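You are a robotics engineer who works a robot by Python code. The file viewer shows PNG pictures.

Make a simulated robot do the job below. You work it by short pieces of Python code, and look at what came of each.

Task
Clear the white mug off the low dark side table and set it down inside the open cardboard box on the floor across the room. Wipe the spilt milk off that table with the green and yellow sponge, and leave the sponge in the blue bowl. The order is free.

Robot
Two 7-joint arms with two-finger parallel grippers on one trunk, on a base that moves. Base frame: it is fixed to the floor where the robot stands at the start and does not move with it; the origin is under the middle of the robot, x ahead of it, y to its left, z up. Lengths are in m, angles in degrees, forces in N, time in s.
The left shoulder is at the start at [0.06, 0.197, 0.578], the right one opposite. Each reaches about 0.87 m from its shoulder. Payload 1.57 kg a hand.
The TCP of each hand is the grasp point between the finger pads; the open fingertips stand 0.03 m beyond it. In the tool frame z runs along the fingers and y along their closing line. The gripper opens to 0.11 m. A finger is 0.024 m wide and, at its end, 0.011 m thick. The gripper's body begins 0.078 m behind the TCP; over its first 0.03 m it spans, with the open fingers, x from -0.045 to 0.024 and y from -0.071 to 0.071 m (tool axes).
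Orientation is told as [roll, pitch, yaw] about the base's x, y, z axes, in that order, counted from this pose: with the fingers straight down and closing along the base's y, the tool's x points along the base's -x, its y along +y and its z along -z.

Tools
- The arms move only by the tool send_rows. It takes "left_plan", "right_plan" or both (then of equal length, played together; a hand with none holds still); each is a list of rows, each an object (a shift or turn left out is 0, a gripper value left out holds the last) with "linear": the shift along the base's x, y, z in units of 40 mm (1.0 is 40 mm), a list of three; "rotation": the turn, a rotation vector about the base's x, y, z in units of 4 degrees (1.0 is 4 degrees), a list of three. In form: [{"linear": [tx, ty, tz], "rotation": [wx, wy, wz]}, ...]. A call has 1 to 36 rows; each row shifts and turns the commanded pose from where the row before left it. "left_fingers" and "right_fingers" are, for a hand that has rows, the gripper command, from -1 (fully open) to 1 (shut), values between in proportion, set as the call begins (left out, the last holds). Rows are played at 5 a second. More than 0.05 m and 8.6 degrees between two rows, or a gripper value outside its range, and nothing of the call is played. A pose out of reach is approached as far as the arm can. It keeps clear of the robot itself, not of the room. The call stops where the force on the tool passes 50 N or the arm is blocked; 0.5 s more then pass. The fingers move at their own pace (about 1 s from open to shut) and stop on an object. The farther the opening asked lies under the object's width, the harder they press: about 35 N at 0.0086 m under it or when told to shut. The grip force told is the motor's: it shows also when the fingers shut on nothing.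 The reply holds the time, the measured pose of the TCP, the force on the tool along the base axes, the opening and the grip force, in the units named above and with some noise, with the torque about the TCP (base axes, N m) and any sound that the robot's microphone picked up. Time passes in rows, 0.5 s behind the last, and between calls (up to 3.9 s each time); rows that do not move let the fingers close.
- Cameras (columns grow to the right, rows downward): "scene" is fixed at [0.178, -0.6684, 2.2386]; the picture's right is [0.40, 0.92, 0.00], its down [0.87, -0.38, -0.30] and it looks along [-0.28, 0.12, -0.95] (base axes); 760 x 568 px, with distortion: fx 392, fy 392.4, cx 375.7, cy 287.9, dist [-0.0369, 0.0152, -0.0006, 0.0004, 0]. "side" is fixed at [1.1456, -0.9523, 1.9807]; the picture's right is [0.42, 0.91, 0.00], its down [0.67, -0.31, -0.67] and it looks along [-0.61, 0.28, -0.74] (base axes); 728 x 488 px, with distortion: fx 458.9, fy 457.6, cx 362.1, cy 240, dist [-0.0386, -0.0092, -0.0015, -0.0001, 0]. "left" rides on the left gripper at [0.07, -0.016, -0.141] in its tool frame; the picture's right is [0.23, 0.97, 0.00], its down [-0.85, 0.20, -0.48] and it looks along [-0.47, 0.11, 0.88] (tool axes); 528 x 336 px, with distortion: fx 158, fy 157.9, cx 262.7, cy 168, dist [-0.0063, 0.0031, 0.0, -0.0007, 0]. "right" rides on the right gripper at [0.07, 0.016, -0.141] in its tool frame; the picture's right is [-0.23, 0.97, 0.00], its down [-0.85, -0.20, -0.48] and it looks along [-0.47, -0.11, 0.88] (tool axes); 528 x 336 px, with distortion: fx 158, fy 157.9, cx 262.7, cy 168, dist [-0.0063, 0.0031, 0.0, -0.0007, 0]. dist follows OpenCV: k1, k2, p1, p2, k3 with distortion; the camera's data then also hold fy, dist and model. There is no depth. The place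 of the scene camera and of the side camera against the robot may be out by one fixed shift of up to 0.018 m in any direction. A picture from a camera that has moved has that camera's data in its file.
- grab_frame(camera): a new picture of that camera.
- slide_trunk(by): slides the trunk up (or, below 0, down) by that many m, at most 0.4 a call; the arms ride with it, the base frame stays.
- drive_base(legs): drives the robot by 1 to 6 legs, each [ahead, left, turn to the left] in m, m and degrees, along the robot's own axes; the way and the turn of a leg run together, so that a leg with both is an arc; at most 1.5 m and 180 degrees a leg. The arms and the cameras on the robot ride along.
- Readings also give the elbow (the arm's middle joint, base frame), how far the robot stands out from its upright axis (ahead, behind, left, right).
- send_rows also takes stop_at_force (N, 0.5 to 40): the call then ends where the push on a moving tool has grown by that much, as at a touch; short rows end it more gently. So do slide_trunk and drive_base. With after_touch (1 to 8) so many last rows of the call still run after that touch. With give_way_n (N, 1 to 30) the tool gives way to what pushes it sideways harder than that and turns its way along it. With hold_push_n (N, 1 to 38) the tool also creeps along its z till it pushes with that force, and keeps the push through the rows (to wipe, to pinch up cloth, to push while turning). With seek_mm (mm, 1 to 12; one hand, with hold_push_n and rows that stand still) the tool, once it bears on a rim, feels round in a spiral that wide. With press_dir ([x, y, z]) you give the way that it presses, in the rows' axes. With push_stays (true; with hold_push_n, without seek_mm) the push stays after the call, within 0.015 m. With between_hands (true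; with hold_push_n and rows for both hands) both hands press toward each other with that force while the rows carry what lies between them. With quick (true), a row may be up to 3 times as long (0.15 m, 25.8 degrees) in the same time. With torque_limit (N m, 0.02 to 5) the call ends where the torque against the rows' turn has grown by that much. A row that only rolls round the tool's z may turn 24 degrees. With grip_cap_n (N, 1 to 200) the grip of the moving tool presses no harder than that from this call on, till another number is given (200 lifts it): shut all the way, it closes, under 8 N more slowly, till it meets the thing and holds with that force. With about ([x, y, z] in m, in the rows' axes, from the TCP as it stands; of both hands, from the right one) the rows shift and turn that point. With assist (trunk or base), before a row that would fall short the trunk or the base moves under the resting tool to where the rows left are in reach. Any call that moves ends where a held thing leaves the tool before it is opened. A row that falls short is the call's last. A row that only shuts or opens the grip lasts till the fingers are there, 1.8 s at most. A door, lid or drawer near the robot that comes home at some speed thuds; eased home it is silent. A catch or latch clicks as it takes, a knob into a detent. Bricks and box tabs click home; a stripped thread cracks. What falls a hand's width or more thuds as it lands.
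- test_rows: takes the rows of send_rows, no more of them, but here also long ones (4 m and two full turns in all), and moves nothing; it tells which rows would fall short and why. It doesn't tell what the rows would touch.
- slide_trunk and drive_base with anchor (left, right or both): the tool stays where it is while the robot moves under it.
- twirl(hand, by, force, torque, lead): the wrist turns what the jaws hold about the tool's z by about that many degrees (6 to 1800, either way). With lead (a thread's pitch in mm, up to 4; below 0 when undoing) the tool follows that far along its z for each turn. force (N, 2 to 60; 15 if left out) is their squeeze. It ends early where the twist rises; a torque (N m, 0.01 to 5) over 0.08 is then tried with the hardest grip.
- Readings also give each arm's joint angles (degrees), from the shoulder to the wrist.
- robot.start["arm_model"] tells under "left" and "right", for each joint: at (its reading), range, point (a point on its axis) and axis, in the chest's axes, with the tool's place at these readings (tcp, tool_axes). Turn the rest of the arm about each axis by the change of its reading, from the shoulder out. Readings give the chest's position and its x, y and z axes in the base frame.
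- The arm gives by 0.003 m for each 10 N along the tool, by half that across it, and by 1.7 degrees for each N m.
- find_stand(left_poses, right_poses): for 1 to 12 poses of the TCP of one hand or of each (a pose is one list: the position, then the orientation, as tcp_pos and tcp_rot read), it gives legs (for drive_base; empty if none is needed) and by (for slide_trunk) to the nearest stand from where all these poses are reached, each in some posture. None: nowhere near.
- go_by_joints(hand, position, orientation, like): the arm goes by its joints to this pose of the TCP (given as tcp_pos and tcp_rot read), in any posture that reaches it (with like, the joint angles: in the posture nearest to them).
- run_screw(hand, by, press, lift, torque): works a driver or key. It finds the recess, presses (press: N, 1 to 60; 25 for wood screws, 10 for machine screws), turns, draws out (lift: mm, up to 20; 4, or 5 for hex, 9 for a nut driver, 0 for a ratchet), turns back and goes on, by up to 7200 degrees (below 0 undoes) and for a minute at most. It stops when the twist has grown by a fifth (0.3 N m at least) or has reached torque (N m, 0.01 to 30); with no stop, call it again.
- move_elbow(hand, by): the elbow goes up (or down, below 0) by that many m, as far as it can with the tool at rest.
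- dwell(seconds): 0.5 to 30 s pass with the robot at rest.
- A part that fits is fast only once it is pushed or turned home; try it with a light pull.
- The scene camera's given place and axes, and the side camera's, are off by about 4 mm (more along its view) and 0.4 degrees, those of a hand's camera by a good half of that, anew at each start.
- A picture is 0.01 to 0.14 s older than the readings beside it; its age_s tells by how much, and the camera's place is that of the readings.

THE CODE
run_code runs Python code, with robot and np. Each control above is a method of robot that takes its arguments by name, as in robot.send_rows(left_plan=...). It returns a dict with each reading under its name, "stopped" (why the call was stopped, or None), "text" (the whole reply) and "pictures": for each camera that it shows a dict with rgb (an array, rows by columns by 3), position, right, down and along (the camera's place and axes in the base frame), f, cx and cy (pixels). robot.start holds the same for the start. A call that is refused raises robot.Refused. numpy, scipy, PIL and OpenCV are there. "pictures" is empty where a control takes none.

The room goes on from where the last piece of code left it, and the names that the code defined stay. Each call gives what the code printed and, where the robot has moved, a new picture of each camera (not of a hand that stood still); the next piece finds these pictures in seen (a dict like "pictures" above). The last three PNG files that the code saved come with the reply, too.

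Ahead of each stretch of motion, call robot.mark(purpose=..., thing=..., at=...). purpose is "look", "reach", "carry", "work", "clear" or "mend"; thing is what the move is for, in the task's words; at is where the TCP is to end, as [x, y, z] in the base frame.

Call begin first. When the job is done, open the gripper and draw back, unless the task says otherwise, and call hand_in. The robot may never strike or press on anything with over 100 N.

Request:
begin()

```text
The code runs in /workdir/runs/start0.
time: 0.0
left_tcp_pos: [0.3968, 0.2122, 0.5097]
left_tcp_rot: [-0.1, 0.1, 0.1]
left_ft_force: [0.4, -0.2, -0.2]
left_torque: [0.02, -0.02, -0.01]
left_gripper_width: 0.1101
left_grasp_force: 0.0
left_joint angles: [3.1, 3.3, 0.5, 118.0, 0.0, 58.7, -2.5]
left_elbow: [0.1116, 0.1989, 0.8855]
right_tcp_pos: [0.3661, -0.1009, 0.5197]
right_tcp_rot: [-0.1, 0.0, 0.0]
right_ft_force: [0.1, 0.6, 0.4]
right_torque: [0.0, -0.02, -0.01]
right_gripper_width: 0.1099
right_grasp_force: 0.1
right_joint angles: [-15.2, -0.2, 2.0, 120.1, 0.0, 60.1, 17.3]
right_elbow: [0.0936, -0.1871, 0.8887]
trunk travel left (down, up): [-0.073, 0.917]
robot x, y, heading: [0.0027, 0.0003, -0.1]
stands out: [0.442, 0.332, 0.296, 0.309]
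chest position: [-0.0002, 0.0003, 0.5766]
chest axes: [[1.0, 0.0, -0.0014], [0.0, 1.0, -0.0003], [0.0014, 0.0003, 1.0]]
at 0 s; pictures: scene, right, left, side
```

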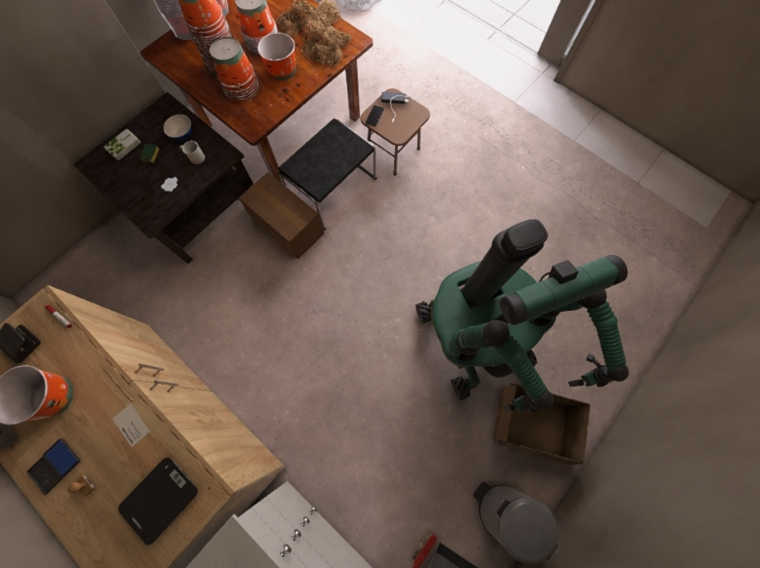

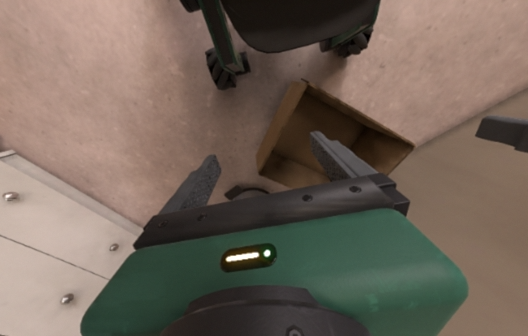

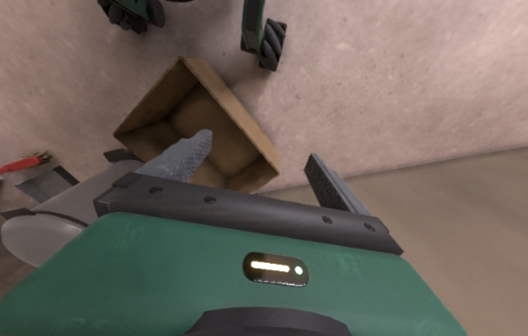

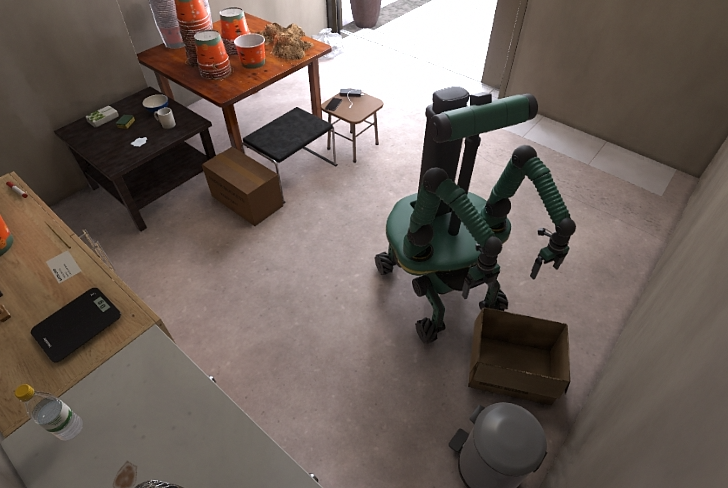

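```python
import cv2, numpy as np
from PIL import Image
S=robot.start
print(S.keys())
for k,v in S['pictures'].items():
    print(k,{a:(b if a!='rgb' else b.shape) for a,b in v.items()})
print(S['arm_model'])
def crop(p,x0,y0,x1,y1,s,name,gam=1.0):
    im=p['rgb'] if isinstance(p,dict) else p
    c=im[y0:y1,x0:x1]
    c=(255*(c/255.)**gam).astype(np.uint8)
    c=cv2.resize(c,None,fx=s,fy=s,interpolation=cv2.INTER_CUBIC)
    Image.fromarray(c).save(name)
P0=S['pictures']
crop(P0['scene'],60,80,280,280,5,'a.png',0.6)
crop(P0['side'],40,70,240,240,5,'b.png',0.6)
```

```text
dict_keys(['stopped', 'text', 'time', 'left_tcp_pos', 'left_tcp_rot', 'left_ft_force', 'left_torque', 'left_gripper_width', 'left_grasp_force', 'left_joint angles', 'left_elbow', 'right_tcp_pos', 'right_tcp_rot', 'right_ft_force', 'right_torque', 'right_gripper_width', 'right_grasp_force', 'right_joint angles', 'right_elbow', 'trunk travel left (down, up)', 'robot x, y, heading', 'stands out', 'chest position', 'chest axes', 'pictures', 'arm_model'])
scene {'position': array([ 0.178 , -0.6684,  2.2386]), 'right': array([0.3966, 0.918 , 0.    ]), 'down': array([ 0.8749, -0.378 , -0.3026]), 'along': array([-0.2778,  0.12  , -0.9531]), 'f': 392.0, 'cx': 375.7, 'cy': 287.9, 'fy': 392.4, 'dist': array([-0.0369,  0.0152, -0.0006,  0.0004,  0.    ]), 'model': 'radial', 'age_s': 0.108, 'rgb': (568, 760, 3)}
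right {'position': array([ 0.2967, -0.085 ,  0.6607]), 'right': array([ 2.268e-01,  9.740e-01, -9.000e-04]), 'down': array([ 0.8565, -0.1991,  0.4763]), 'along': array([ 0.4637, -0.1088, -0.8793]), 'f': 158.0, 'cx': 262.7, 'cy': 168.0, 'fy': 157.9, 'dist': array([-0.0063,  0.0031,  0.    , -0.0007,  0.    ]), 'model': 'radial', 'age_s': 0.1, 'rgb': (336, 528, 3)}
left {'position': array([0.3276, 0.1957, 0.6518]), 'right': array([-0.2267,  0.974 ,  0.0012]), 'down': array([0.8555, 0.1985, 0.4783]), 'along': array([ 0.4656,  0.1095, -0.8782]), 'f': 158.0, 'cx': 262.7, 'cy': 168.0, 'fy': 157.9, 'dist': array([-0.0063,  0.0031,  0.    , -0.0007,  0.    ]), 'model': 'radial', 'age_s': 0.099, 'rgb': (336, 528, 3)}
side {'position': array([ 1.1456, -0.9523,  1.9807]), 'right': array([0.4155, 0.9096, 0.    ]), 'down': array([ 0.674 , -0.3078, -0.6716]), 'along': array([-0.6109,  0.279 , -0.7409]), 'f': 458.9, 'cx': 362.1, 'cy': 240.0, 'fy': 457.6, 'dist': array([-0.0386, -0.0092, -0.0015, -0.0001,  0.    ]), 'model': 'radial', 'age_s': 0.109, 'rgb': (488, 728, 3)}
{'left': {'at': [3.08, 3.27, 0.53, 118.0, -0.04, 58.7, -2.54], 'range': [[-129.0, 129.0], [-18.0, 155.0], [-147.0, 147.0], [2.0, 147.0], [-164.0, 164.0], [-115.0, 115.0], [-172.0, 172.0]], 'point': [[0.0593, 0.197, -0.0989], [0.0592, 0.197, 0.0011], [0.0644, 0.1973, 0.0942], [0.1119, 0.1995, 0.3093], [0.2148, 0.204, 0.2884], [0.3946, 0.212, 0.1794], [0.3947, 0.2121, 0.1094]], 'axis': [[-0.0014, -0.0003, 1.0], [-0.0537, 0.9986, 0.0002], [-0.0556, -0.0028, -0.9984], [-0.0446, 0.999, -0.0003], [-0.8546, -0.038, 0.5179], [-0.0443, 0.999, 0.0002], [-0.0018, -0.0003, 1.0]], 'slides': [False, False, False, False, False, False, False], 'tcp': [0.3951, 0.2121, -0.0636], 'tool_axes': [[-1.0, 0.0001, -0.0018], [0.0001, 1.0, 0.0003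], [0.0018, 0.0003, -1.0]]}, 'right': {'at': [-15.25, -0.21, 2.04, 120.12, -0.04, 60.07, 17.31], 'range': [[-129.0, 129.0], [-18.0, 155.0], [-147.0, 147.0], [2.0, 147.0], [-164.0, 164.0], [-115.0, 115.0], [-172.0, 172.0]], 'point': [[0.0593, -0.1973, -0.099], [0.0592, -0.1974, 0.001], [0.0587, -0.1975, 0.0942], [0.0915, -0.1872, 0.3118], [0.1904, -0.1564, 0.2933], [0.3647, -0.1022, 0.1887], [0.3648, -0.1022, 0.1187]], 'axis': [[0.0014, 0.0003, -1.0], [-0.263, 0.9648, -0.0001], [-0.0049, -0.0012, 1.0], [-0.2973, 0.9548, -0.0003], [0.8283, 0.2577, -0.4974], [-0.2976, 0.9547, -0.0009], [0.0019, -0.0003, -1.0]], 'slides': [False, False, False, False, False, False, False], 'tcp': [0.3651, -0.1023, -0.0543], 'tool_axes': [[-1.0, -0.0001, -0.0019], [-0.0001, 1.0, -0.0003], [0.0019, -0.0003, -1.0]]}}
at 0 s; pictures: a.png, b.png
```

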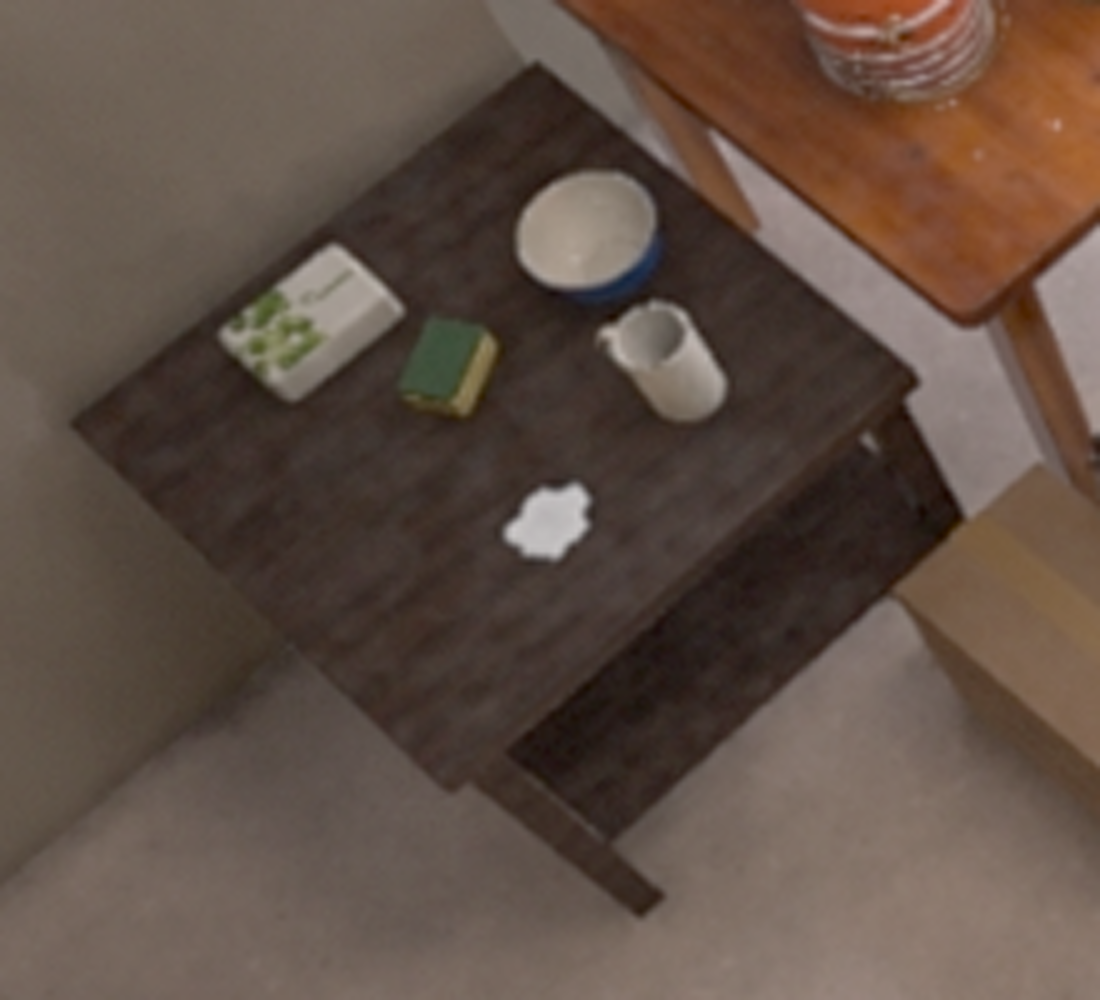

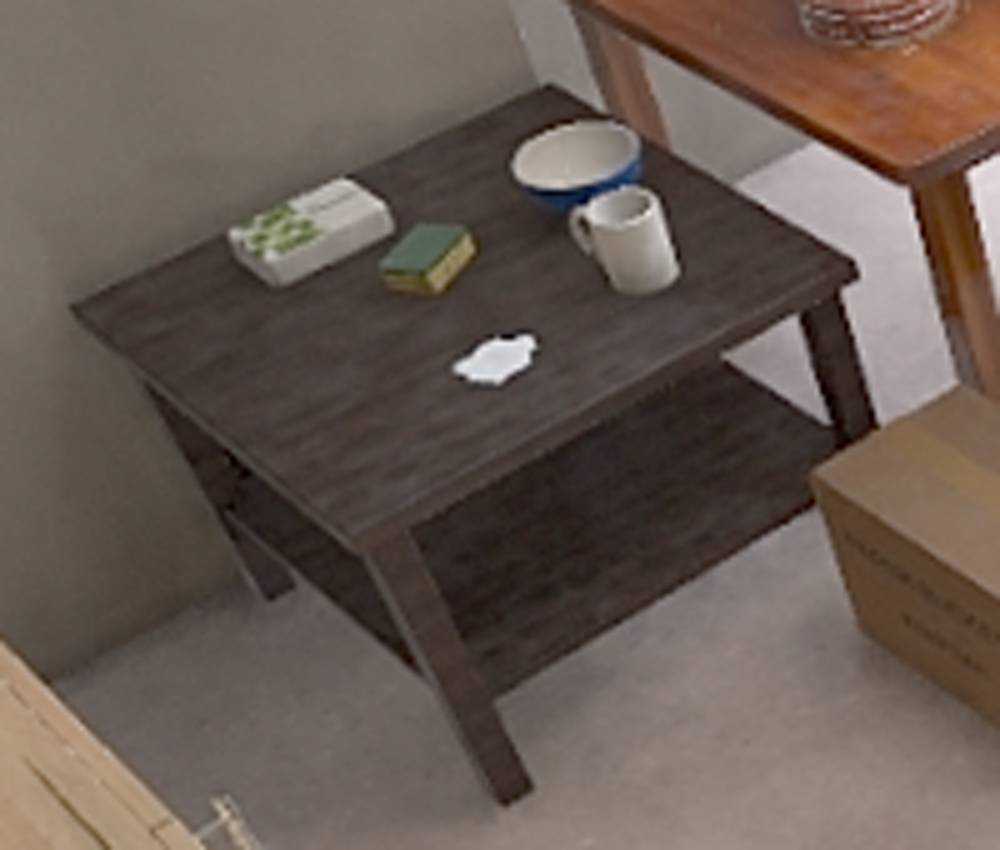

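```python
def ray(p,u,v):
    K=np.array([[p['f'],0,p['cx']],[0,p.get('fy',p['f']),p['cy']],[0,0,1.]])
    xy=cv2.undistortPointsIter(np.array([[[u,v]]],float),K,np.array(p['dist'],float),None,None,(3,50,1e-9))[0,0]
    d=xy[0]*np.array(p['right'])+xy[1]*np.array(p['down'])+np.array(p['along'])
    return np.array(p['position'],float),d/np.linalg.norm(d)
def onz(p,u,v,z):
    o,d=ray(p,u,v); return o+d*(z-o[2])/d[2]
def tri(*obs):
    A=np.zeros((3,3));b=np.zeros(3);R=[]
    for p,u,v in obs:
        o,d=ray(p,u,v);M=np.eye(3)-np.outer(d,d);A+=M;b+=M@o;R.append((o,M))
    x=np.linalg.solve(A,b)
    return x,[float(np.linalg.norm(M@(x-o))) for o,M in R]
def proj(p,X):
    X=np.atleast_2d(X)-np.array(p['position'])
    c=np.stack([X@np.array(p['right']),X@np.array(p['down']),X@np.array(p['along'])],1)
    K=np.array([[p['f'],0,p['cx']],[0,p.get('fy',p['f']),p['cy']],[0,0,1.]])
    return cv2.projectPoints(c,np.zeros(3),np.zeros(3),K,np.array(p['dist'],float))[0][:,0]
np.set_printoptions(precision=4,suppress=True)
A=lambda x,y:(P0['scene'],60+(x+.5)/5-.5,80+(y+.5)/5-.5)
B=lambda x,y:(P0['side'],40+(x+.5)/5-.5,70+(y+.5)/5-.5)
pts={'t_far_r':((537,62),(549,84)),'t_far_l':((72,424),(72,306)),'t_near_l':((447,782),(358,538)),'t_near_r':((917,372),(857,262)),
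'milk':((549,520),(495,360)),'mugtop':((651,333),(622,205)),'bowl_top':((586,229),(576,156)),
'sp1':((430,317),(420,223)),'sp2':((484,326),(467,227)),'sp3':((452,400),(424,274)),'sp4':((398,390),(379,265)),
'legfoot':((645,917),(507,805)),'cbox_l':((895,590),(812,472)),'cbox_f':((1037,464),(958,385)),'orange_corner':((968,320),(912,180))}
for k,(a,b) in pts.items():
    print(k,*tri(A(*a),B(*b)))
crop(P0['scene'],400,330,640,568,4,'a.png',0.6)
crop(P0['side'],400,270,620,488,4,'b.png',0.6)
crop(P0['scene'],180,100,460,330,4,'c.png',0.6)
```

```text
t_far_r [-1.8819 -1.0778  0.4792] [0.0021979694324205067, 0.002197969432420266]
t_far_l [-1.6091 -1.6546  0.4793] [0.0011351548383161166, 0.0011351548383165008]
t_near_l [-1.0379 -1.379   0.4675] [0.0010901438851154625, 0.001090143885115993]
t_near_r [-1.3025 -0.7999  0.4778] [0.00017857911898499173, 0.00017857911898498045]
milk [-1.287  -1.2099  0.475 ] [0.0009352991690652016, 0.000935299169064773]
mugtop [-1.3796 -1.0292  0.5717] [0.0002456763453207058, 0.0002456763453205189]
bowl_top [-1.562  -1.0654  0.5447] [4.907112904231709e-05, 4.907112904216355e-05]
sp1 [-1.5547 -1.2564  0.51  ] [0.00043293603833352253, 0.00043293603833322036]
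sp2 [-1.5185 -1.2055  0.5113] [0.000766538145866915, 0.0007665381458669287]
sp3 [-1.4464 -1.261   0.506 ] [0.0017683161842399905, 0.0017683161842398621]
sp4 [-1.4719 -1.3063  0.5161] [0.0006398261226966721, 0.0006398261226962312]
legfoot [-1.0553 -1.3695  0.0441] [0.001355958667538322, 0.0013559586675383367]
cbox_l [-1.188  -0.9226  0.2922] [0.0006091932515309335, 0.0006091932515308026]
cbox_f [-1.2795 -0.7238  0.2946] [0.000920246641869633, 0.000920246641869684]
orange_corner [-1.2342 -0.7239  0.604 ] [0.0012051320304645769, 0.0012051320304643511]
at 0 s; pictures: a.png, b.png, c.png
```

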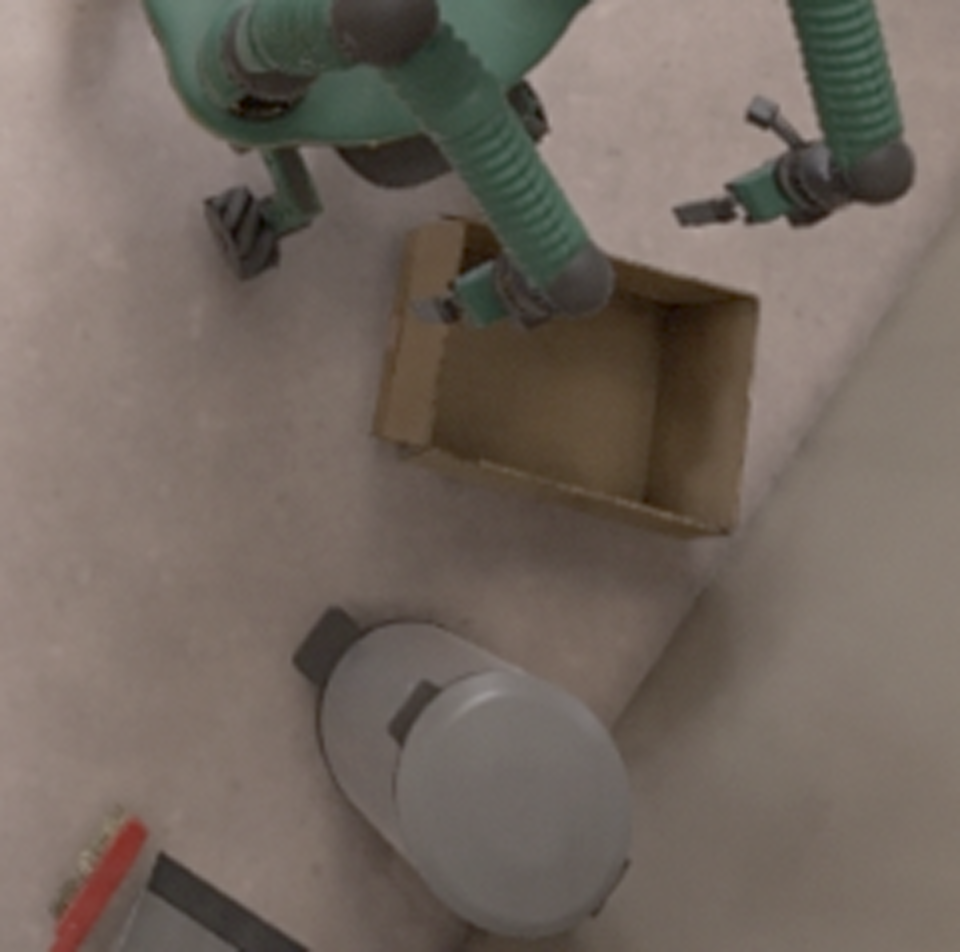

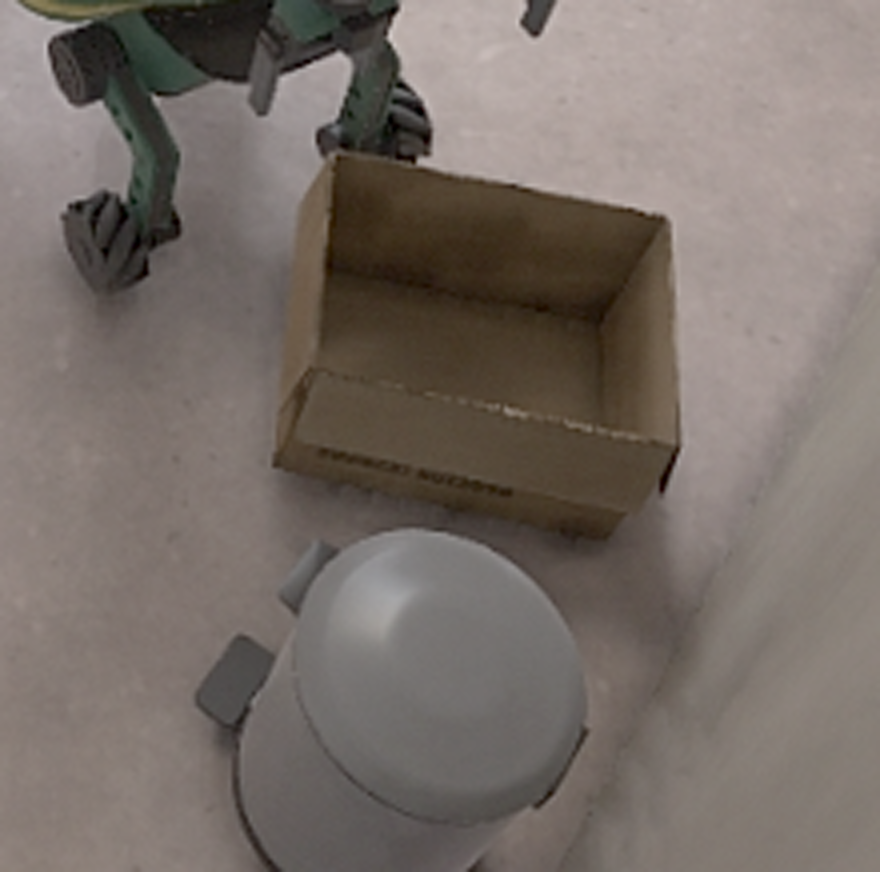

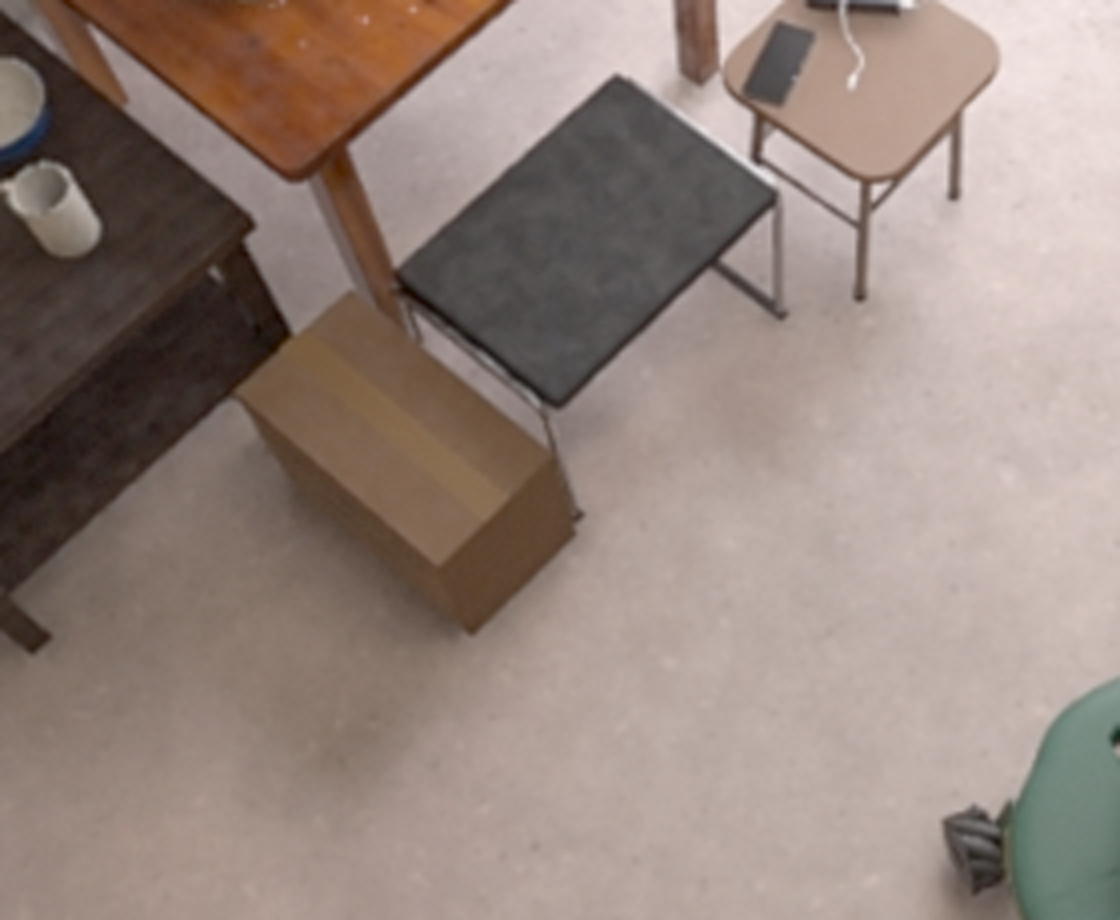

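```python
A2=lambda x,y:(P0['scene'],400+(x+.5)/4-.5,330+(y+.5)/4-.5)
B2=lambda x,y:(P0['side'],400+(x+.5)/4-.5,270+(y+.5)/4-.5)
sc,sd,L0,R0=P0['scene'],P0['side'],P0['left'],P0['right']
for k,(a,b) in {'b1':((464,220),(333,153)),'b2':((758,297),(668,216)),'b3':((733,531),(679,446)),'b4':((430,448),(312,371)),'bf2':((664,307),(603,322))}.items():
    print(k,*tri(A2(*a),B2(*b)))
print(tri((L0,181,58),(R0,305,82)),tri((L0,279,174),(R0,414,147)),tri((L0,114,135),(R0,258,173)))
print('cbox',tri((sc,290,241),(sd,248,194)),tri((sc,318,214),(sd,280,175)),tri((sc,298,257),(sd,254,226)))
print('cab',tri((sc,49,285),(sd,12,171)),tri((sc,232,495),(sd,160,320)),onz(sc,286,467,0),onz(sc,146,324,0))
# top-down floor map
def topdown(p,z,x0,x1,y0,y1,res):
    xs=np.arange(x0,x1,res);ys=np.arange(y1,y0,-res)
    X,Y=np.meshgrid(xs,ys)
    uv=proj(p,np.stack([X.ravel(),Y.ravel(),np.full(X.size,z)],1)).astype(np.float32)
    im=cv2.remap(p['rgb'],uv[:,0].reshape(X.shape),uv[:,1].reshape(X.shape),cv2.INTER_CUBIC)
    return (255*(im/255.)**0.6).astype(np.uint8)
def grid(im,x0,x1,y0,y1,res,step):
    im=im.copy()
    for x in np.arange(np.ceil(x0/step)*step,x1,step):
        c=int(round((x-x0)/res));cv2.line(im,(c,0),(c,im.shape[0]),(0,255,255),1);cv2.putText(im,'%.2f'%x,(c+2,12),0,.4,(255,255,0))
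    for y in np.arange(np.ceil(y0/step)*step,y1,step):
        c=int(round((y1-y)/res));cv2.line(im,(0,c),(im.shape[1],c),(0,255,255),1);cv2.putText(im,'%.2f'%y,(2,c-2),0,.4,(255,255,0))
    return im
a=(-2,1.2,-2,1,0.003)
Image.fromarray(grid(topdown(sc,0,*a),*a,0.25)).save('a.png')
a=(-1.9,-1.0,-1.7,-0.75,0.001)
Image.fromarray(grid(topdown(sc,0.477,*a),*a,0.1)).save('b.png')
```

```text
b1 [0.3336 0.0095 0.2754] [0.0016436866765943445, 0.0016436866765941972]
b2 [0.5577 0.2922 0.2791] [0.001754308767386468, 0.0017543087673864556]
b3 [0.7708 0.1242 0.2762] [0.0024697925489500297, 0.002469792548950134]
b4 [ 0.5468 -0.1583  0.2747] [0.0044159706481509955, 0.004415970648150823]
bf2 [0.5616 0.2804 0.0584] [0.002132481316307803, 0.002132481316307844]
(array([0.3203, 0.0125, 0.2348]), [0.0023271836437640304, 0.0023271836437638482]) (array([0.5547, 0.3008, 0.2359]), [0.0021857526735852666, 0.0021857526735852774]) (array([ 0.5315, -0.1544,  0.2469]), [0.0025771359908805273, 0.002577135990880404])
cbox (array([-0.8198, -0.7439,  0.2895]), [0.0008337473229940019, 0.0008337473229942229]) (array([-0.9149, -0.5388,  0.2808]), [0.00783626136509093, 0.007836261365090929]) (array([-0.8388, -0.7489,  0.0202]), [0.0030187184160777353, 0.003018718416077537])
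cab (array([-0.7527, -1.6562,  0.8162]), [0.0031917988506331733, 0.003191798850633189]) (array([ 0.2337, -1.1998,  0.8251]), [0.0055917499535350175, 0.005591749953534999]) [ 0.2473 -1.2142  0.    ] [-0.8061 -1.7173  0.    ]
at 0 s; pictures: a.png, b.png
```

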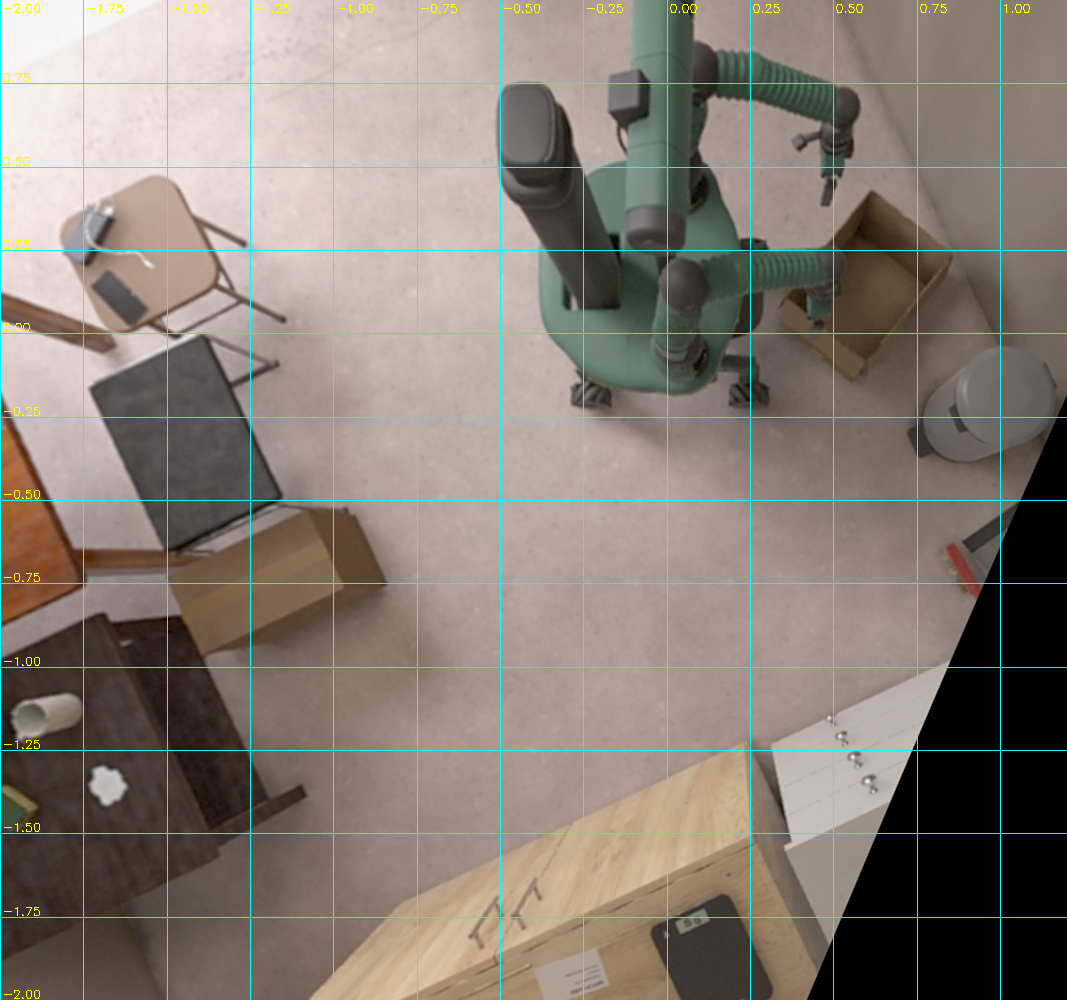

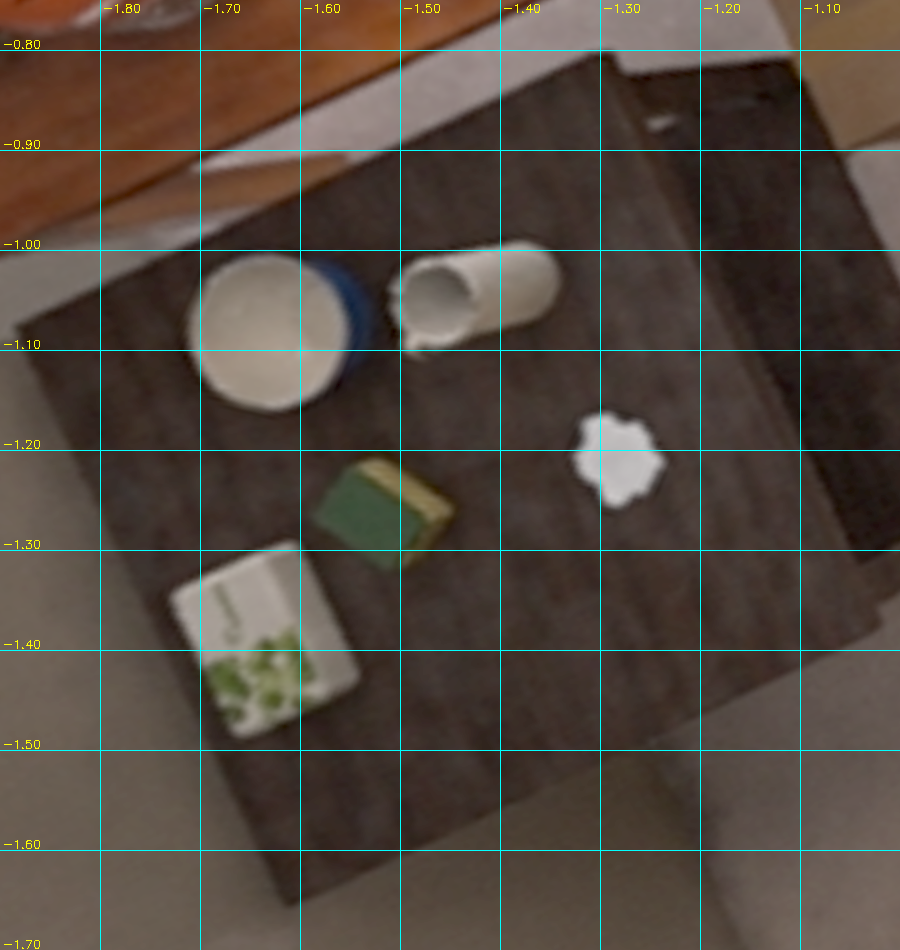

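```python
def avg(cam,n=6):
    ims=[]
    for i in range(n):
        r=robot.grab_frame(camera=cam);p=r['pictures'][cam];ims.append(p['rgb'].astype(float))
    p=dict(p);p['rgb']=np.clip(np.mean(ims,0)+.5,0,255).astype(np.uint8);return p
Q0={c:avg(c,5) for c in ['scene','side','left','right']}
r=robot.grab_frame(camera='left');print(r['text'])
crop(Q0['left'],60,0,330,210,4,'a.png',0.6)
crop(Q0['right'],160,0,430,210,4,'b.png',0.6)
crop(Q0['side'],360,180,590,360,5,'c.png',0.6)
```

```text
taken
at 0 s; pictures: a.png, b.png, c.png
```

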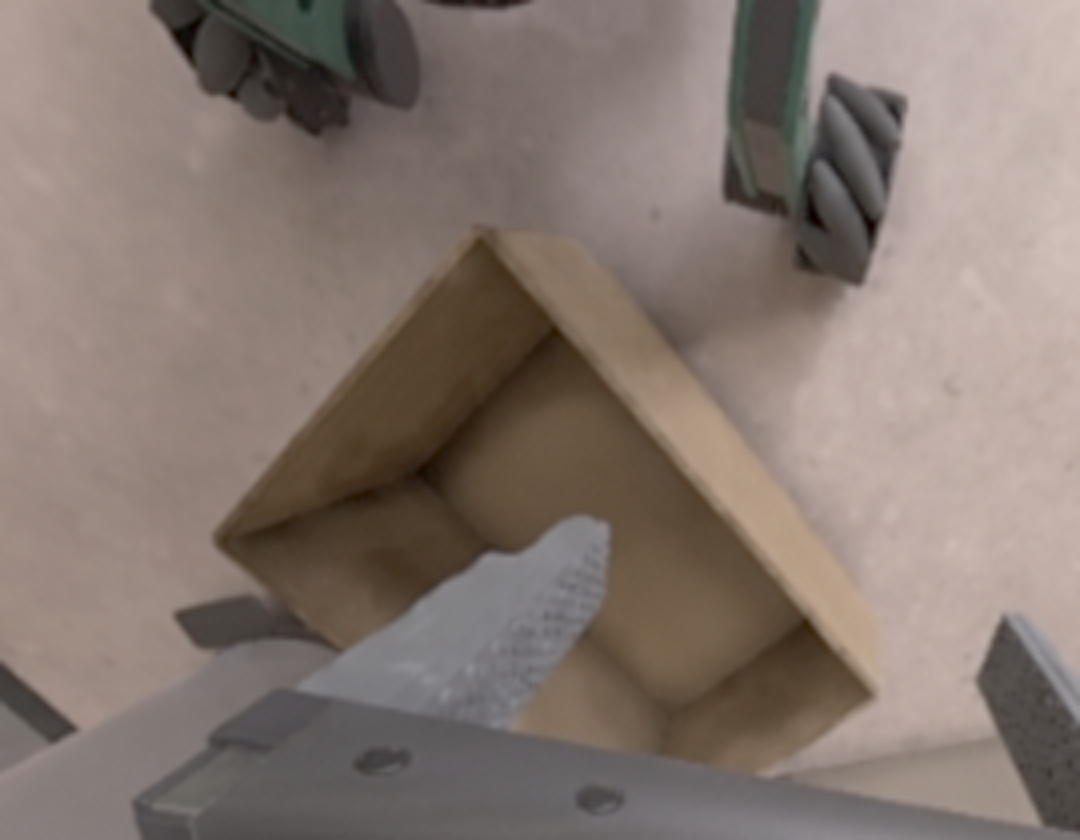

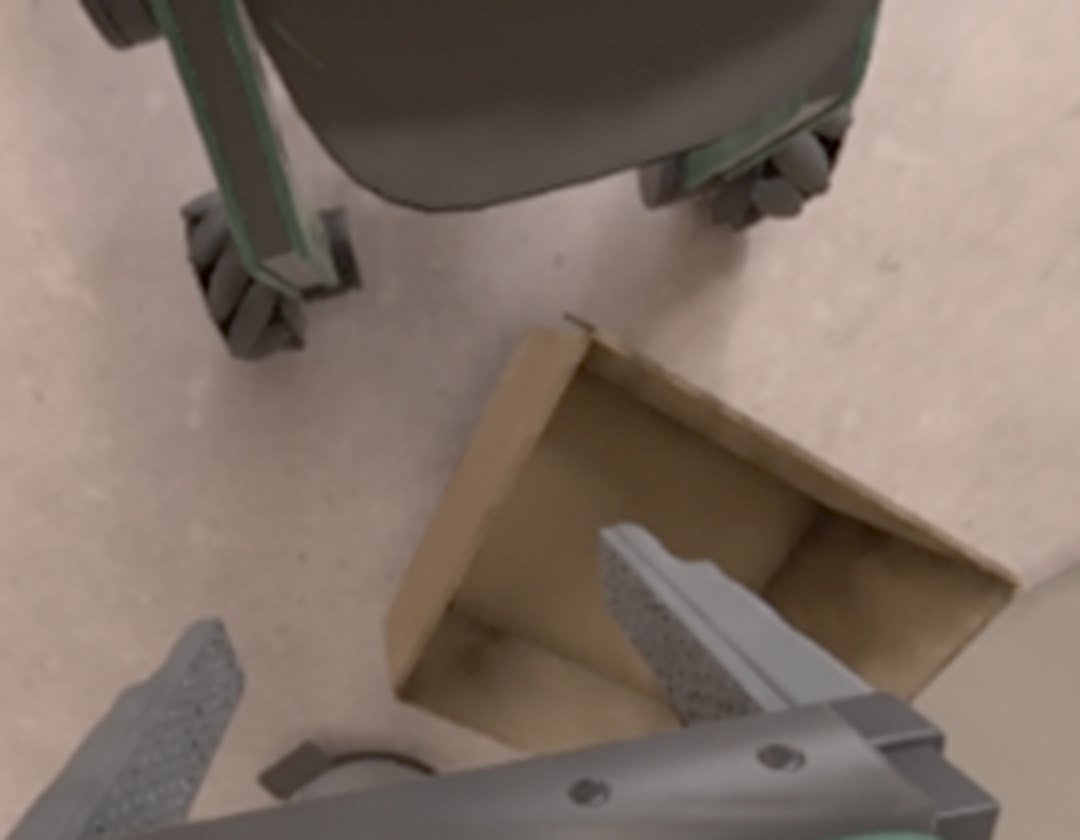

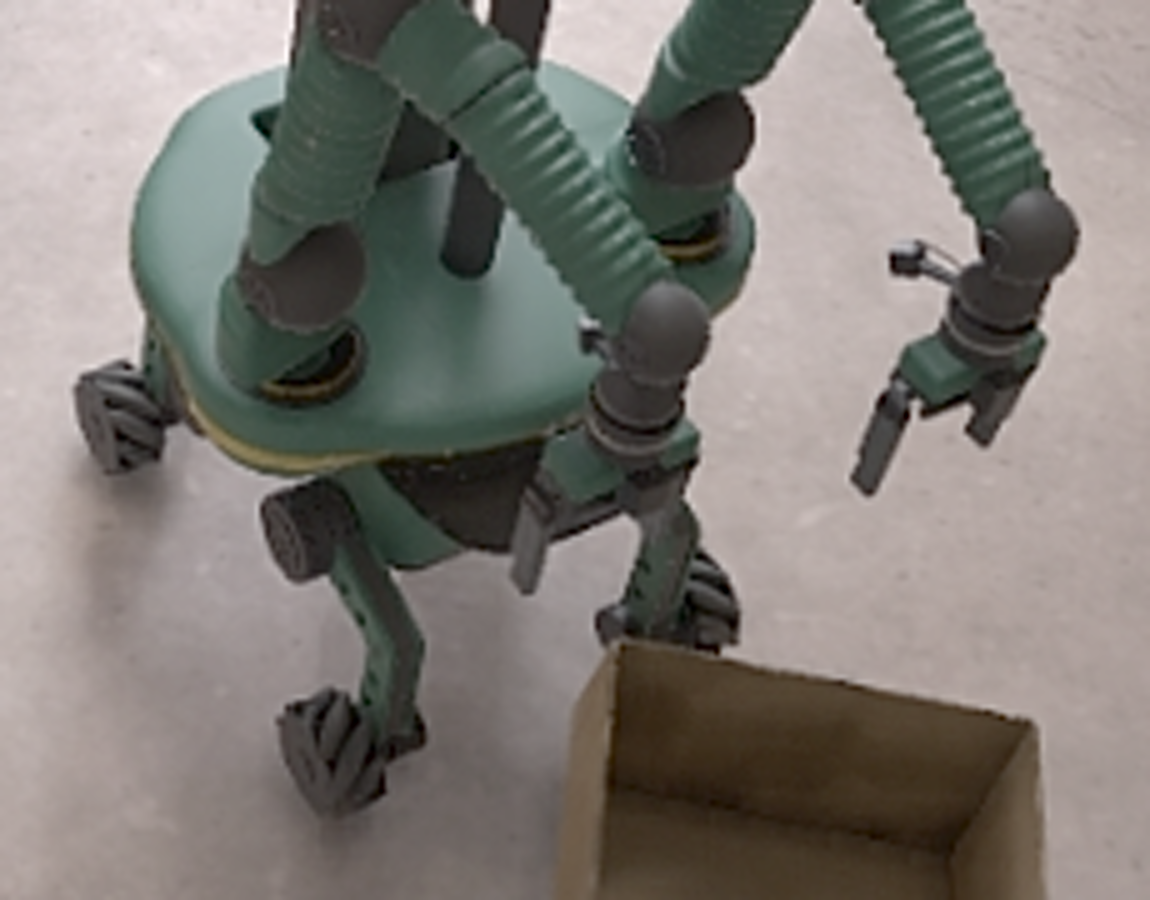

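```python
from scipy.optimize import least_squares
from scipy.spatial.transform import Rotation as Rot
def cr(cam,x0,y0,s): return lambda x,y:(cam,x0+(x+.5)/s-.5,y0+(y+.5)/s-.5)
a1=cr('scene',60,80,5);b1=cr('side',40,70,5);a2=cr('scene',400,330,4);b2=cr('side',400,270,4);b3=cr('side',360,180,5);l1=cr('left',60,0,4);r1=cr('right',160,0,4)
F={}
for k,(a,b) in pts.items(): F[k]=[a1(*a),b1(*b)]
F['b1']=[a2(464,220),b2(333,153),l1(484,232),r1(591,331)]
F['b2']=[a2(758,297),b2(668,216),l1(876,694),r1(1020,586)]
F['b3']=[a2(733,531),b2(679,446)]
F['b4']=[a2(430,448),b2(312,371),l1(216,541),r1(397,694)]
F['bf2']=[a2(664,307),b2(603,322),r1(822,508)]
F['bf4']=[l1(420,472),r1(452,602)]
F['spot']=[l1(656,213),r1(558,260)]
F['spot2']=[l1(952,387),r1(888,264)]
F['cboxfoot']=[('scene',297.6,257.7),('side',254,226)]
F['pedal']=[a2(335,606),b2(240,633),l1(175,613),r1(308,740)]
F['tipR']=[b3(524,590)]
F['tipL1']=[b3(864,492),a2(676,215)]
F['tipL2']=[b3(981,443)]
F['wrL']=[b3(1033,236),a2(880,172)]
F['wrR']=[b3(663,328),a2(578,281)]
known={'tipR':[0.3661,-0.1009-0.0605,0.4897],'tipL1':[0.3968,0.2122-0.0605,0.4797],'tipL2':[0.3968,0.2122+0.0605,0.4797],'wrL':[0.3966,0.2122,0.7527],'wrR':[0.3661,-0.1009,0.7627]}
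zk={'spot':0,'spot2':0,'cboxfoot':0,'legfoot':0}
cams=['scene','side','left','right']
def adj(p,d):
    q=dict(p);R=Rot.from_rotvec(d[3:6]).as_matrix()
    q['position']=p['position']+d[:3]
    for k in['right','down','along']:q[k]=R@p[k]
    return q
names=[k for k in F if k not in('pedal',)]
X0=[known[k] if k in known else tri(*[(Q0[c],u,v) for c,u,v in F[k]])[0] for k in names]
def mk(x):
    sh=np.r_[x[24:27],0,0,0]
    return {c:adj(Q0[c],x[6*i:6*i+6]+(sh if i<2 else 0)) for i,c in enumerate(cams)}
def res(x,pr=False):
    C=mk(x);X=x[27:].reshape(-1,3);r=[]
    for i in range(4):
        s=1 if i<2 else .6
        r+=list(x[6*i:6*i+3]/((.008 if i<2 else .0025)))+list(x[6*i+3:6*i+6]/np.radians(.35*s))
    r+=list(x[24:27]/.008)
    for k,p in zip(names,X):
        e=[proj(C[c],p)[0]-[u,v] for c,u,v in F[k]]
        r+=list(np.ravel(e)/.6)
        if k in known:r+=list((p-known[k])/.004)
        if k in zk:r.append((p[2]-zk[k])/.002)
        if pr:print(k,p,np.round(np.ravel(e),1))
    zt=[X[names.index(k)][2] for k in['t_far_r','t_far_l','t_near_r','milk']]
    r+=list((zt-np.mean(zt))/.002)
    return np.array(r)
sol=least_squares(res,np.r_[np.zeros(27),np.ravel(X0)],loss='soft_l1')
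res(sol.x,True);print(sol.x[:24].reshape(4,6),sol.x[24:27]);C=mk(sol.x)
print('wheel front L',onz(C['left'],*l1(862,282)[1:],0.06),'R',onz(C['right'],*r1(250,358)[1:],0.06),'outer',onz(C['left'],*l1(895,160)[1:],0.1))
print('knee',tri((C['right'],*r1(275,258)[1:]),(C['side'],*b3(412,655)[1:])))
```

```text
t_far_r [-1.9267 -1.0799  0.4465] [-0.3  0.   0.3  0.1]
t_far_l [-1.6522 -1.6654  0.4466] [-0.1 -0.1  0.2  0.2]
t_near_l [-1.069  -1.3856  0.4373] [ 0.3 -0.  -0.3 -0. ]
t_near_r [-1.3359 -0.7996  0.4464] [ 0.1  0.  -0.1 -0. ]
milk [-1.319  -1.2138  0.4464] [-0.1  0.1  0.1 -0.1]
mugtop [-1.4149 -1.0313  0.5416] [ 0.2 -0.  -0.2 -0. ]
bowl_top [-1.6009 -1.0678  0.5137] [ 0.1 -0.  -0.1 -0. ]
sp1 [-1.5934 -1.2612  0.4793] [ 0. -0. -0. -0.]
sp2 [-1.5563 -1.2096  0.4806] [-0.  0.  0.  0.]
sp3 [-1.4823 -1.2656  0.4761] [-0.2  0.   0.3  0. ]
sp4 [-1.509  -1.3116  0.4859] [-0.  0.  0.  0.]
legfoot [-1.0943 -1.3792  0.0002] [-0.2 -0.2  0.2  0.3]
cbox_l [-1.2219 -0.9244  0.2576] [ 0.2 -0.  -0.2 -0. ]
cbox_f [-1.3144 -0.7229  0.2594] [-0.1  0.   0.1 -0. ]
orange_corner [-1.2668 -0.7228  0.5736] [ 0.4 -0.  -0.4 -0. ]
b1 [0.3208 0.0163 0.2394] [ 0.3 -0.   0.2  0.1  0.1 -0.3 -0.2  0.2]
b2 [0.5485 0.2986 0.2422] [-0.   0.3 -0.2  0.5 -0.1 -0.2  0.4 -0.1]
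b3 [0.762  0.1296 0.2402] [ 0. -0. -0.  0.]
b4 [ 0.5347 -0.1557  0.2423] [-0.4  0.   0.5 -0.5  0.3 -0.  -0.6  0.3]
bf2 [0.5487 0.2891 0.0132] [ 0.4 -0.4 -1.4  0.4  0.2  0.2]
bf4 [ 0.5059 -0.0973  0.1062] [-0.2  1.  -0.1 -4.8]
spot [0.2717 0.0516 0.0001] [ 0.1  0.  -0.1 -0. ]
spot2 [ 0.3413  0.3374 -0.0001] [-0.  -0.2  0.1  0.1]
cboxfoot [-0.8544 -0.752  -0.0003] [-0.1  0.3  0.1 -0.5]
tipR [ 0.3674 -0.1618  0.4888] [-0.  -0.1]
tipL1 [0.3948 0.1511 0.4761] [-0.4 -0.3  0.7  0.5]
tipL2 [0.3977 0.2722 0.4788] [ 0.  -0.1]
wrL [0.3988 0.2128 0.7547] [ 0.4  0.  -0.7 -0.2]
wrR [ 0.3671 -0.0997  0.7669] [ 0.2  0.3 -0.3 -0.2]
[[-0.0056 -0.0004 -0.0047 -0.0013  0.0033 -0.0023]
 [ 0.0003  0.0008 -0.0026 -0.003   0.0002 -0.001 ]
 [-0.0008  0.0012 -0.0014  0.0015  0.0008  0.0017]
 [-0.0001 -0.0014  0.0027  0.0011 -0.0011 -0.0003]] [-0.005   0.0004 -0.0114]
wheel front L [0.2842 0.2295 0.06  ] R [ 0.2849 -0.2258  0.06  ] outer [0.2126 0.2305 0.1   ]
knee (array([ 0.2447, -0.1536,  0.2251]), [0.003253375176919095, 0.003253375176919283])
at 0 s; pictures: none, as the robot has not moved
```

```python
PT=dict(zip(names,sol.x[27:].reshape(-1,3)))
H=np.radians(205.1);ea=np.array([np.cos(H),np.sin(H),0]);el=np.array([-np.sin(H),np.cos(H),0]);ez=np.array([0,0,1.])
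rm=lambda p:np.array([p@ea,p@el,p[2]])
W=lambda a,l,z=0:a*ea+l*el+z*ez
sc,sd=C['scene'],C['side']
PT['cab1']=tri((sc,49,285),(sd,12,171))[0];PT['cab2']=tri((sc,232,495),(sd,160,320))[0]
PT['handle']=tri((sc,140,365),(sd,84,231))[0]
PT['cbox_n']=tri((sc,290,241),(sd,248,194))[0]
for k in PT: print(k,rm(PT[k]))
AM=S['arm_model']
def fk(side,q):
    m=AM[side];R=np.eye(3);t=np.zeros(3);P=[]
    for i in range(7):
        p=np.array(m['point'][i]);ax=np.array(m['axis'][i]);ax/=np.linalg.norm(ax)
        P.append(R@p+t)
        Ri=Rot.from_rotvec(ax*np.radians(q[i]-m['at'][i])).as_matrix()
        t=t+R@(p-Ri@p);R=R@Ri
    return R@np.array(m['tcp'])+t,R@np.array(m['tool_axes']).T,P
print(np.linalg.norm(np.subtract(*[fk('right',[0,0,0,2,0,0,0])[2][i] for i in(5,1)])),[ (e,np.linalg.norm(np.subtract(*[fk('right',[0,0,0,e,0,0,0])[2][i] for i in(5,1)])).round(3)) for e in (10,20,30,40,50,60)])
RD=np.diag([-1.,1,-1])
def R_of(rpy): return Rot.from_euler('xyz',rpy,degrees=True).as_matrix()@RD
def rpy_of(R): return Rot.from_matrix(R@RD.T).as_euler('xyz',degrees=True)
a=(-1.8,-1.2,-1.5,-0.9,0.0006)
for n,p,z in(('a.png',sc,0.48),('b.png',sd,0.48)):
    Image.fromarray(grid(topdown(p,z,*a),*a,0.1)).save(n)
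```

```text
t_far_r [2.2028 0.1607 0.4465]
t_far_l [2.2026 0.8073 0.4466]
t_near_l [1.5559 0.8013 0.4373]
t_near_r [1.549  0.1574 0.4464]
milk [1.7094 0.5397 0.4464]
mugtop [1.7187 0.3337 0.5416]
bowl_top [1.9027 0.2879 0.5137]
sp1 [1.9779 0.4662 0.4793]
sp2 [1.9224 0.4352 0.4806]
sp3 [1.8792 0.5173 0.4761]
sp4 [1.9228 0.5476 0.4859]
legfoot [1.576  0.7848 0.0002]
cbox_l [1.4987 0.3188 0.2576]
cbox_f [1.4969 0.097  0.2594]
orange_corner [1.4538 0.1171 0.5736]
b1 [-0.2974  0.1213  0.2394]
b2 [-0.6233 -0.0378  0.2422]
b3 [-0.745   0.2058  0.2402]
b4 [-0.4181  0.3678  0.2423]
bf2 [-0.6196 -0.029   0.0132]
bf4 [-0.4169  0.3027  0.1062]
spot [-0.268   0.0685  0.0001]
spot2 [-0.4522 -0.1607 -0.0001]
cboxfoot [ 1.0927  0.3186 -0.0003]
tipR [-0.264   0.3024  0.4888]
tipL1 [-0.4216  0.0307  0.4761]
tipL2 [-0.4756 -0.0777  0.4788]
wrL [-0.4514 -0.0235  0.7547]
wrR [-0.2902  0.246   0.7669]
cab1 [1.4103 1.1769 0.7926]
cab2 [0.3138 1.1834 0.7988]
handle [0.9128 1.1397 0.7428]
cbox_n [1.0831 0.3145 0.2559]
0.6212107315653652 [(10, np.float64(0.624)), (20, np.float64(0.623)), (30, np.float64(0.617)), (40, np.float64(0.607)), (50, np.float64(0.592)), (60, np.float64(0.572))]
at 0 s; pictures: a.png, b.png
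```

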